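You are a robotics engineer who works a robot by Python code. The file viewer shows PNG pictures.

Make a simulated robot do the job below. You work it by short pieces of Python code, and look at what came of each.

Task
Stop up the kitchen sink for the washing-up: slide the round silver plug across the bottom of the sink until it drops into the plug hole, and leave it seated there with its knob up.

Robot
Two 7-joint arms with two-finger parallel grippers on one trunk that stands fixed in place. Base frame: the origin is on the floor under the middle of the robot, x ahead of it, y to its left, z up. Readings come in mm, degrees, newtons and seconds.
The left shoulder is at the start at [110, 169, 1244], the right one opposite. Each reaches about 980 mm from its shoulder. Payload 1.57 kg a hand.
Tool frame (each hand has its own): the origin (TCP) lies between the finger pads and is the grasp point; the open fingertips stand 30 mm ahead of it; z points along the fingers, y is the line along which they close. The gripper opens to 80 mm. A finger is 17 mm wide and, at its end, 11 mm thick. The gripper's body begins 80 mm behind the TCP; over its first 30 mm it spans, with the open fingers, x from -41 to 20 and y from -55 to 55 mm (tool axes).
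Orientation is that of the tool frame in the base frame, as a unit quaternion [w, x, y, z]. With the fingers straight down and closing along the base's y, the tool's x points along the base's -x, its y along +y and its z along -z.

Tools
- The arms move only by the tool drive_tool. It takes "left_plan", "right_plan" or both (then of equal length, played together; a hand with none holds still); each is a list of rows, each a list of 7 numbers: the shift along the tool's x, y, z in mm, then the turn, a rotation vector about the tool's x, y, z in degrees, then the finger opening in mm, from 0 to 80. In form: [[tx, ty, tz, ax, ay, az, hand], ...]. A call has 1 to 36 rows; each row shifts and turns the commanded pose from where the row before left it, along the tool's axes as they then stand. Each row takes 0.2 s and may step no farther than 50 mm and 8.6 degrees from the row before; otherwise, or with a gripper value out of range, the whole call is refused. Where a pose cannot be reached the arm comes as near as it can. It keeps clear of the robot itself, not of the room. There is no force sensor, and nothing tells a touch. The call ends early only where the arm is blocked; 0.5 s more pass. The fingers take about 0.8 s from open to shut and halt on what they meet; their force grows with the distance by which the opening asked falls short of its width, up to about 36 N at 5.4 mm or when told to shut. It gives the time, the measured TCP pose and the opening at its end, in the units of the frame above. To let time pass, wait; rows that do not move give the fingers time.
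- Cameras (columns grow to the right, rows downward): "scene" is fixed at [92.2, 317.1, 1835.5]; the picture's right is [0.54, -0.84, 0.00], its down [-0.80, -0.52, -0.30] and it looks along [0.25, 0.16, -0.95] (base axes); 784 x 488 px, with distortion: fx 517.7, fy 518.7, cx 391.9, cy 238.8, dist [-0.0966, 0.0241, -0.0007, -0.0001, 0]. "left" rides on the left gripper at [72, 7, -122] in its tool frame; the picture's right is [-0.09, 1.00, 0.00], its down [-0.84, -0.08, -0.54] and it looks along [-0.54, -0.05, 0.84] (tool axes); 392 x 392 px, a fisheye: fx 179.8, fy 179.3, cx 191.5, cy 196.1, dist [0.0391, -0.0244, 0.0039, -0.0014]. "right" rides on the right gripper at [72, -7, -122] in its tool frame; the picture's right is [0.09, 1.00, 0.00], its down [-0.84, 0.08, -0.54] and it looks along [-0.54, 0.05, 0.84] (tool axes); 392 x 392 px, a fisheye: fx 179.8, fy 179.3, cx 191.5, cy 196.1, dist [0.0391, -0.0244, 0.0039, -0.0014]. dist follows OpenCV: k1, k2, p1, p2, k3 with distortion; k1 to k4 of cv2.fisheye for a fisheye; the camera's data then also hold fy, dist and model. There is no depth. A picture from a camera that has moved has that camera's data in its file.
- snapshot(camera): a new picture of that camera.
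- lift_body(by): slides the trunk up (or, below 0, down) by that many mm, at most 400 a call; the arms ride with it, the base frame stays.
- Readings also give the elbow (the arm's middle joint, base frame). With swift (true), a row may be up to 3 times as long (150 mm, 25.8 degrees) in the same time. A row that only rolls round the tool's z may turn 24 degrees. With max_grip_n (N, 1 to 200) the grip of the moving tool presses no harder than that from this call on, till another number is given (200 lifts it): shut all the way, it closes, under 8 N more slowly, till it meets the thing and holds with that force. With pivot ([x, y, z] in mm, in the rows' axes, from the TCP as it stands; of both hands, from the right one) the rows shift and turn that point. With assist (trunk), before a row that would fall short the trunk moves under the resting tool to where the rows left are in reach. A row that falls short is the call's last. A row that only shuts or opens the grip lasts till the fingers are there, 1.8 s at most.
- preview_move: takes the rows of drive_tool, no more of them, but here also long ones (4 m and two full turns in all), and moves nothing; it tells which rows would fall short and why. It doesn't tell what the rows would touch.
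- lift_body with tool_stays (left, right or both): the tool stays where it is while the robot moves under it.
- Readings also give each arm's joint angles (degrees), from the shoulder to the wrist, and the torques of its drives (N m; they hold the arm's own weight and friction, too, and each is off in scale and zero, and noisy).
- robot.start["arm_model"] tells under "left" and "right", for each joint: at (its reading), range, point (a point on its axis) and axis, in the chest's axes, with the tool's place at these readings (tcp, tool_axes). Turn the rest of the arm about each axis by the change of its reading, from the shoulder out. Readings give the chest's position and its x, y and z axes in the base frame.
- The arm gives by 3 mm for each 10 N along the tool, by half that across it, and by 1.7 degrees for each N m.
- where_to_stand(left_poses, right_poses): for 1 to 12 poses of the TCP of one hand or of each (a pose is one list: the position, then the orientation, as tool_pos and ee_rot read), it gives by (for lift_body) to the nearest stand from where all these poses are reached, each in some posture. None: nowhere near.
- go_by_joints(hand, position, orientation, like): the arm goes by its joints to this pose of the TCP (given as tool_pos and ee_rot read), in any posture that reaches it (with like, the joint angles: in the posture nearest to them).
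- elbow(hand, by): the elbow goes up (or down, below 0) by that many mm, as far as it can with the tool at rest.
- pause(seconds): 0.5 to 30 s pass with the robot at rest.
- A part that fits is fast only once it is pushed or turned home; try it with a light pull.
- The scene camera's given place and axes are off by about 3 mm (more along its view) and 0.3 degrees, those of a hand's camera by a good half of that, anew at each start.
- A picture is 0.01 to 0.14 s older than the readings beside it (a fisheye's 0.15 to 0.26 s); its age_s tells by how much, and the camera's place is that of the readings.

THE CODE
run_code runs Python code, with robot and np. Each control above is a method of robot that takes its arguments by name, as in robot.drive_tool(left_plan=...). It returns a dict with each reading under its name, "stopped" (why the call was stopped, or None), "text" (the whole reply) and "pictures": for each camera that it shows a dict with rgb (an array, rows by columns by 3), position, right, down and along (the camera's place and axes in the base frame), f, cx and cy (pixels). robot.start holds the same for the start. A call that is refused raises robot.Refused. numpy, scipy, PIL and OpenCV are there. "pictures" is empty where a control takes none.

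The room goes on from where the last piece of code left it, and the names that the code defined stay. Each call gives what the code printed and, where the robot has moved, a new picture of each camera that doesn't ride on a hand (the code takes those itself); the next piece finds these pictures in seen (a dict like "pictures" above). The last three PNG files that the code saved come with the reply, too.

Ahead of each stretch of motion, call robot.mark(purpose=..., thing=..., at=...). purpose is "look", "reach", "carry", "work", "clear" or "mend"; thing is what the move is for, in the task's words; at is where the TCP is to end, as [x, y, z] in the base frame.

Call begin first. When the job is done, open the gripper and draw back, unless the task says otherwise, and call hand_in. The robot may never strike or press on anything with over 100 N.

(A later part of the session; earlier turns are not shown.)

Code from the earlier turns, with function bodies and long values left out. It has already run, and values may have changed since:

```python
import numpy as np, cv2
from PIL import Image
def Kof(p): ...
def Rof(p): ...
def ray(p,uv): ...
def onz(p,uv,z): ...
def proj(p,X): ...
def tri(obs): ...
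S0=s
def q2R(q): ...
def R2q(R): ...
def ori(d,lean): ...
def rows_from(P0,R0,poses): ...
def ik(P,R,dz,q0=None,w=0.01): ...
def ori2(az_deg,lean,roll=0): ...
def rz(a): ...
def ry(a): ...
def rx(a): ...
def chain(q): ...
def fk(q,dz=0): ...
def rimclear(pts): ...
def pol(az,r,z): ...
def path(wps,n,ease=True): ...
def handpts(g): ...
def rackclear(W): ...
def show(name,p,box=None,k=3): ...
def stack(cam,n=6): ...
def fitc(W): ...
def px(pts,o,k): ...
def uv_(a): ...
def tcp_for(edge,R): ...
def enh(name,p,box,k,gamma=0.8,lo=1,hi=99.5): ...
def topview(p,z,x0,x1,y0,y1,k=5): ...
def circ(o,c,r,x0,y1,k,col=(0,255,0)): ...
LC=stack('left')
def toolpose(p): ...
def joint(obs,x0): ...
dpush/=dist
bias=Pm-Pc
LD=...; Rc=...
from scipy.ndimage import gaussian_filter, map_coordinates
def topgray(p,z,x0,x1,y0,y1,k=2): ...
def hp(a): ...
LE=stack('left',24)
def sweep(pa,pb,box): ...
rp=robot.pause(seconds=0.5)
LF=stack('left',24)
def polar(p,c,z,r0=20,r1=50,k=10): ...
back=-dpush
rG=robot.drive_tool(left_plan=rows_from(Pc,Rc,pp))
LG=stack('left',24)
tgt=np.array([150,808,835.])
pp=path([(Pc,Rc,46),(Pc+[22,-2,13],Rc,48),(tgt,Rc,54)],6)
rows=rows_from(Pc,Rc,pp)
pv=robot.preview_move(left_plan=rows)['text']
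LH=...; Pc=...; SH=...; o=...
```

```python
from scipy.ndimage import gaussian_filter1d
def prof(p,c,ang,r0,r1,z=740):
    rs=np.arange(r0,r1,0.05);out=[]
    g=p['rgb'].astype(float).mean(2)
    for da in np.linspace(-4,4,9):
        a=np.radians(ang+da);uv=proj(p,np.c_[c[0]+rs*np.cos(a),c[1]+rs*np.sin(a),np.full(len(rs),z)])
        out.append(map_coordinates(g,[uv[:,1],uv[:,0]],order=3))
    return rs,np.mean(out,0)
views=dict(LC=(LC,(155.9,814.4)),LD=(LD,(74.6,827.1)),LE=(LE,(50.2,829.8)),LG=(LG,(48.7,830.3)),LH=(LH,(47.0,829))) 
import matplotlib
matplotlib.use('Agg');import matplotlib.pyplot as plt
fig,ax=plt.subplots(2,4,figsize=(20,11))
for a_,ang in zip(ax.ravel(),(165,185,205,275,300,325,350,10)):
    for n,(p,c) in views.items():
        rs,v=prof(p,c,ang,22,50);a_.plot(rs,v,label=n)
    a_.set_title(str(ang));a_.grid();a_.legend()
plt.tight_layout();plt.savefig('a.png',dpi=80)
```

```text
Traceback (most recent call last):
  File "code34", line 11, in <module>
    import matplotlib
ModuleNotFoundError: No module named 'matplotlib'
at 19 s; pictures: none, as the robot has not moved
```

```python
def edge(p,c,ang,r0,r1,kind):
    rs,v=prof(p,c,ang,r0-1,r1+1)
    s_=(rs>=r0)&(rs<=r1)
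    if kind=='fall':
        d=np.gradient(gaussian_filter1d(v,6),rs);i=np.argmin(np.where(s_,d,1e9));return rs[i],-d[i],v.max()
    d=gaussian_filter1d(v,8)-gaussian_filter1d(v,30);i=np.argmin(np.where(s_,d,1e9));return rs[i],-d[i],v.max()
views.update(LF=(LF,(50.2,830.5)),SH=(SH,(55.4,826.7)))
angs=list(range(150,400,12))
EP={};EF={}
for n,(p,c) in views.items():
    e=[edge(p,c,a,31.5,36.5,'fall') for a in angs]
    print(n,'plug',' '.join(f'{a%360}:{r:.1f}({s_:.0f})' for a,(r,s_,m) in zip(angs,e)))
    EP[n]=[(a,r,s_,m) for a,(r,s_,m) in zip(angs,e)]
    cf=(55.9,825.2) if n=='SH' else (49.5,828.2)
    e=[edge(p,cf,a,43,48,'min') for a in angs]
    print(n,'flange',' '.join(f'{a%360}:{r:.1f}({s_:.0f})' for a,(r,s_,m) in zip(angs,e)))
    EF[n]=[(a,r,s_,m) for a,(r,s_,m) in zip(angs,e)]
```

```text
LC plug 150:35.1(1) 162:33.4(1) 174:33.0(2) 186:33.7(3) 198:33.5(7) 210:33.3(10) 222:33.3(28) 234:33.6(68) 246:33.8(75) 258:34.1(64) 270:33.8(22) 282:33.2(7) 294:32.9(7) 306:32.9(3) 318:32.3(1) 330:31.5(1) 342:31.5(-0) 354:31.5(0) 6:31.5(1) 18:33.8(2) 30:34.2(10)
LC flange 150:44.3(1) 162:45.4(2) 174:45.3(3) 186:45.1(6) 198:45.4(6) 210:44.4(8) 222:44.2(10) 234:44.4(11) 246:44.8(11) 258:45.1(12) 270:45.1(12) 282:46.5(8) 294:45.5(16) 306:45.8(16) 318:46.0(13) 330:45.9(14) 342:46.1(12) 354:46.0(10) 6:45.7(6) 18:45.4(3) 30:43.0(1)
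LD plug 150:34.3(5) 162:34.2(8) 174:36.5(7) 186:36.5(3) 198:33.6(9) 210:36.5(14) 222:34.0(36) 234:34.1(72) 246:34.2(78) 258:34.4(63) 270:33.8(15) 282:33.2(7) 294:33.2(5) 306:33.2(5) 318:32.1(2) 330:31.8(2) 342:31.5(1) 354:33.4(-0) 6:34.1(1) 18:35.8(-5) 30:32.0(1)
LD flange 150:43.7(2) 162:43.5(2) 174:45.6(3) 186:46.4(6) 198:46.0(12) 210:45.4(16) 222:45.5(21) 234:45.4(19) 246:43.0(6) 258:45.0(10) 270:44.7(19) 282:44.6(20) 294:44.3(14) 306:44.2(7) 318:48.0(1) 330:46.0(0) 342:43.0(1) 354:43.0(1) 6:44.2(0) 18:47.0(2) 30:48.0(3)
LE plug 150:36.5(5) 162:34.2(9) 174:34.1(17) 186:34.2(15) 198:33.5(17) 210:33.4(15) 222:33.4(26) 234:33.7(60) 246:34.0(76) 258:34.8(61) 270:34.3(21) 282:34.3(11) 294:34.4(8) 306:34.7(13) 318:34.7(13) 330:34.7(13) 342:34.8(6) 354:34.5(2) 6:33.2(-2) 18:31.5(-5) 30:31.5(1)
LE flange 150:43.9(2) 162:44.2(1) 174:44.6(3) 186:45.0(8) 198:43.3(8) 210:44.5(17) 222:45.0(21) 234:45.1(16) 246:45.6(12) 258:45.6(8) 270:44.5(6) 282:45.4(10) 294:45.5(15) 306:45.6(13) 318:45.7(11) 330:46.0(7) 342:46.2(5) 354:46.8(4) 6:46.0(2) 18:44.7(2) 30:43.0(1)
LG plug 150:35.1(5) 162:34.5(4) 174:34.8(8) 186:34.6(10) 198:34.5(15) 210:34.4(17) 222:33.9(28) 234:33.9(62) 246:34.2(70) 258:34.2(64) 270:34.1(26) 282:33.8(14) 294:33.6(10) 306:33.9(10) 318:34.0(12) 330:33.9(11) 342:34.2(9) 354:34.0(5) 6:34.0(3) 18:35.3(10) 30:36.5(5)
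LG flange 150:44.5(2) 162:45.0(1) 174:46.9(7) 186:46.5(8) 198:46.1(10) 210:46.1(11) 222:44.8(11) 234:44.8(16) 246:45.7(4) 258:44.2(9) 270:44.5(19) 282:43.8(15) 294:44.3(5) 306:44.3(12) 318:44.4(12) 330:44.7(8) 342:45.0(7) 354:44.9(4) 6:46.5(3) 18:46.3(2) 30:48.0(0)
LH plug 150:32.3(-2) 162:32.4(0) 174:31.5(0) 186:32.3(-1) 198:31.5(-1) 210:31.7(-2) 222:32.6(-0) 234:33.2(12) 246:33.6(29) 258:34.2(61) 270:34.3(56) 282:34.7(55) 294:34.5(37) 306:34.8(16) 318:35.7(11) 330:35.3(15) 342:35.3(18) 354:34.9(13) 6:34.5(12) 18:34.2(8) 30:34.0(4)
LH flange 150:46.9(3) 162:46.5(4) 174:46.4(5) 186:46.5(4) 198:46.3(5) 210:45.9(5) 222:45.5(10) 234:45.4(10) 246:45.3(9) 258:45.2(10) 270:48.0(3) 282:47.1(3) 294:46.3(12) 306:46.1(12) 318:46.1(12) 330:45.9(11) 342:45.9(9) 354:45.6(8) 6:45.1(8) 18:45.0(6) 30:44.4(5)
LF plug 150:36.4(6) 162:36.5(11) 174:36.1(16) 186:35.6(14) 198:35.2(17) 210:34.9(22) 222:34.5(32) 234:34.4(66) 246:34.4(73) 258:34.4(51) 270:33.8(16) 282:33.6(10) 294:33.3(9) 306:33.3(13) 318:33.2(14) 330:33.3(10) 342:33.5(11) 354:33.3(3) 6:33.4(0) 18:36.5(-8) 30:32.0(1)
LF flange 150:45.3(3) 162:45.7(2) 174:45.8(6) 186:43.5(3) 198:43.9(9) 210:44.9(21) 222:45.2(19) 234:45.0(15) 246:45.1(14) 258:44.1(15) 270:43.0(7) 282:44.4(14) 294:44.3(14) 306:44.4(11) 318:44.6(10) 330:44.8(7) 342:45.1(5) 354:46.1(5) 6:46.5(2) 18:45.1(3) 30:44.8(2)
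SH plug 150:32.8(8) 162:33.2(7) 174:33.7(12) 186:33.0(8) 198:33.0(10) 210:33.5(16) 222:33.5(29) 234:34.0(48) 246:34.3(57) 258:34.4(55) 270:34.1(49) 282:33.7(27) 294:33.0(16) 306:33.0(10) 318:33.1(10) 330:33.4(12) 342:33.3(10) 354:33.4(11) 6:32.9(12) 18:33.2(15) 30:33.2(23)
SH flange 150:45.3(3) 162:45.9(4) 174:45.6(4) 186:45.4(5) 198:45.5(6) 210:45.7(10) 222:44.8(7) 234:44.9(10) 246:44.6(6) 258:46.0(4) 270:44.3(6) 282:44.3(10) 294:44.9(9) 306:44.1(6) 318:44.9(7) 330:44.8(9) 342:45.2(8) 354:45.5(7) 6:44.8(4) 18:45.6(4) 30:45.1(3)
at 19 s; pictures: none, as the robot has not moved
```

```python
tgt=np.array([195,785,965.])
Rend=ori2(78,24)
pp=path([(Pc,Rc,54),(tgt,Rend,80)],6)
rows=rows_from(Pc,Rc,pp)
pv=robot.preview_move(left_plan=rows)['text'];print(pv)
if 'every row' in pv:
    robot.mark(purpose='clear',thing='round silver plug',at=[195,785,965])
    rI=robot.drive_tool(left_plan=rows);print(rI['text'])
    Pc,Rc=tgt,Rend
    SI=stack('scene',12);LI=stack('left',8)
    show('a.png',SI,(150,245,230,325),10)
    show('b.png',LI,None,2)
    d=np.abs(SI['rgb'].astype(float)-S0['rgb']).mean(2)
    Image.fromarray(np.clip(d*4,0,255).astype(np.uint8)).save('c.png')
```

```text
every row is in reach
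time_s: 20.4
left_tool_pos: [192.9, 785.5, 966.9]
left_ee_rot: [0.159, -0.616, 0.76, 0.131]
left_opening: 77.8
left_joint angles: [44.6, 24.5, 31.7, 15.0, 28.0, -38.8, -7.6]
left_joint torques: [0.49, 11.73, 2.46, 3.6, 0.18, 0.35, -0.04]
left_elbow: [161.4, 517.0, 1097.6]
right_tool_pos: [651.2, 84.6, 1008.3]
right_ee_rot: [-0.001, 0.001, 1.0, -0.001]
right_opening: 80.1
right_joint angles: [-39.6, 37.3, 9.2, 1.5, -7.6, -38.9, 19.0]
right_joint torques: [-0.57, 14.53, -2.05, 5.96, 0.13, -0.01, -0.08]
right_elbow: [468.1, 22.3, 1231.2]
left joints allow a turn about the tool's z of: [160.0, -190.0]
trunk travel left (down, up): [-558.0, 332.0]
chest position: [2.2, 1.6, 1160.7]
chest axes: [[1.0, 0.0, -0.0023], [0.0, 1.0, -0.0021], [0.0023, 0.0021, 1.0]]
at 20 s; pictures: scene, a.png, b.png, c.png
```

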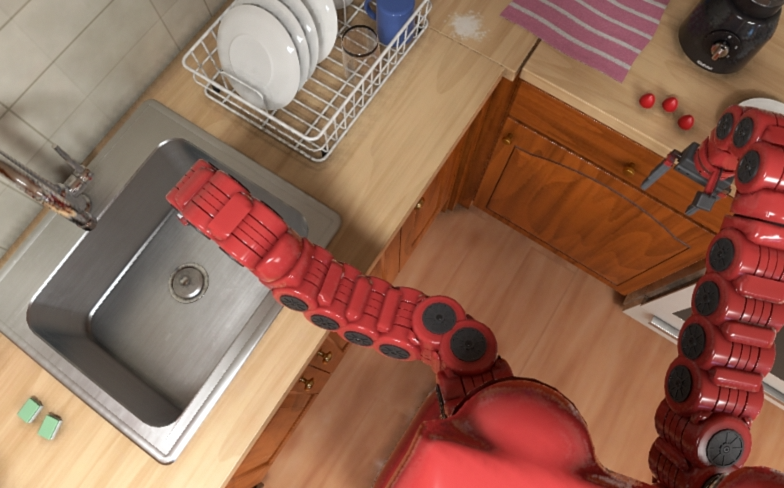

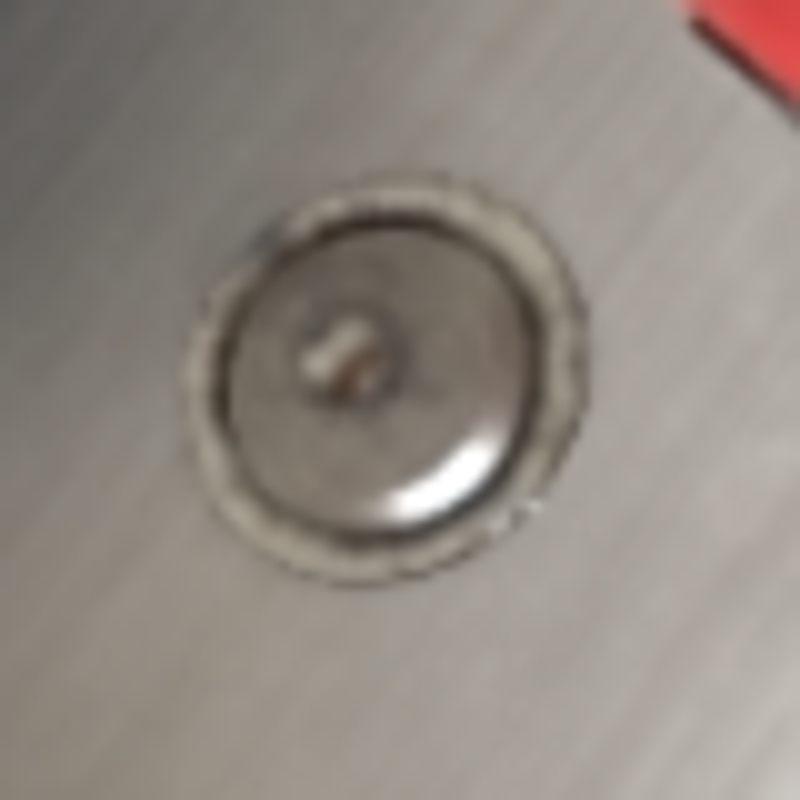

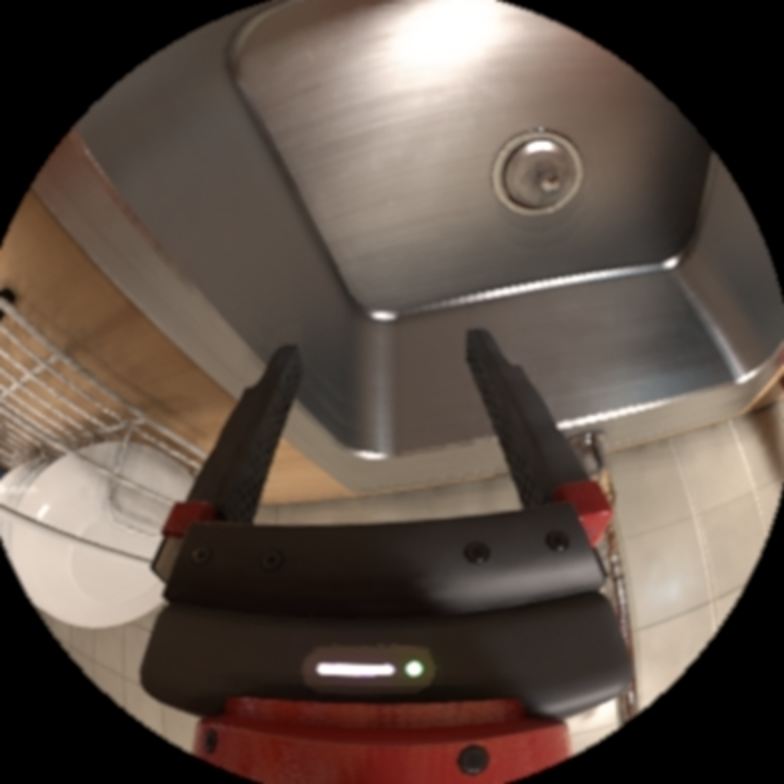

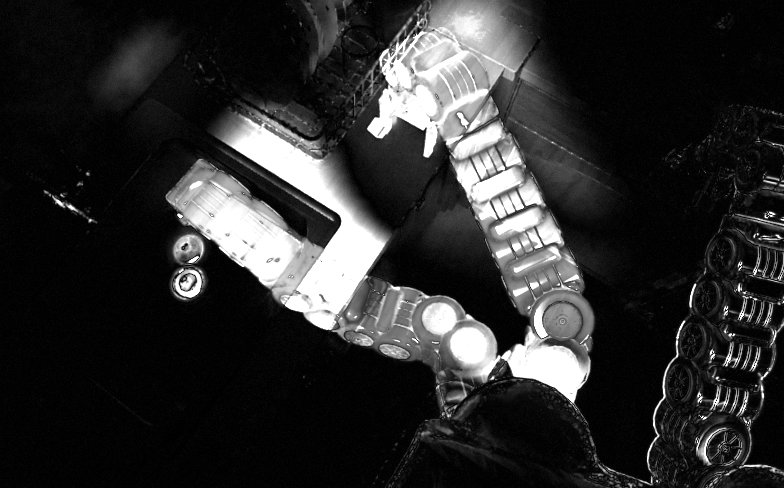

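Request:
hand_in()

```text
Handed in.
```

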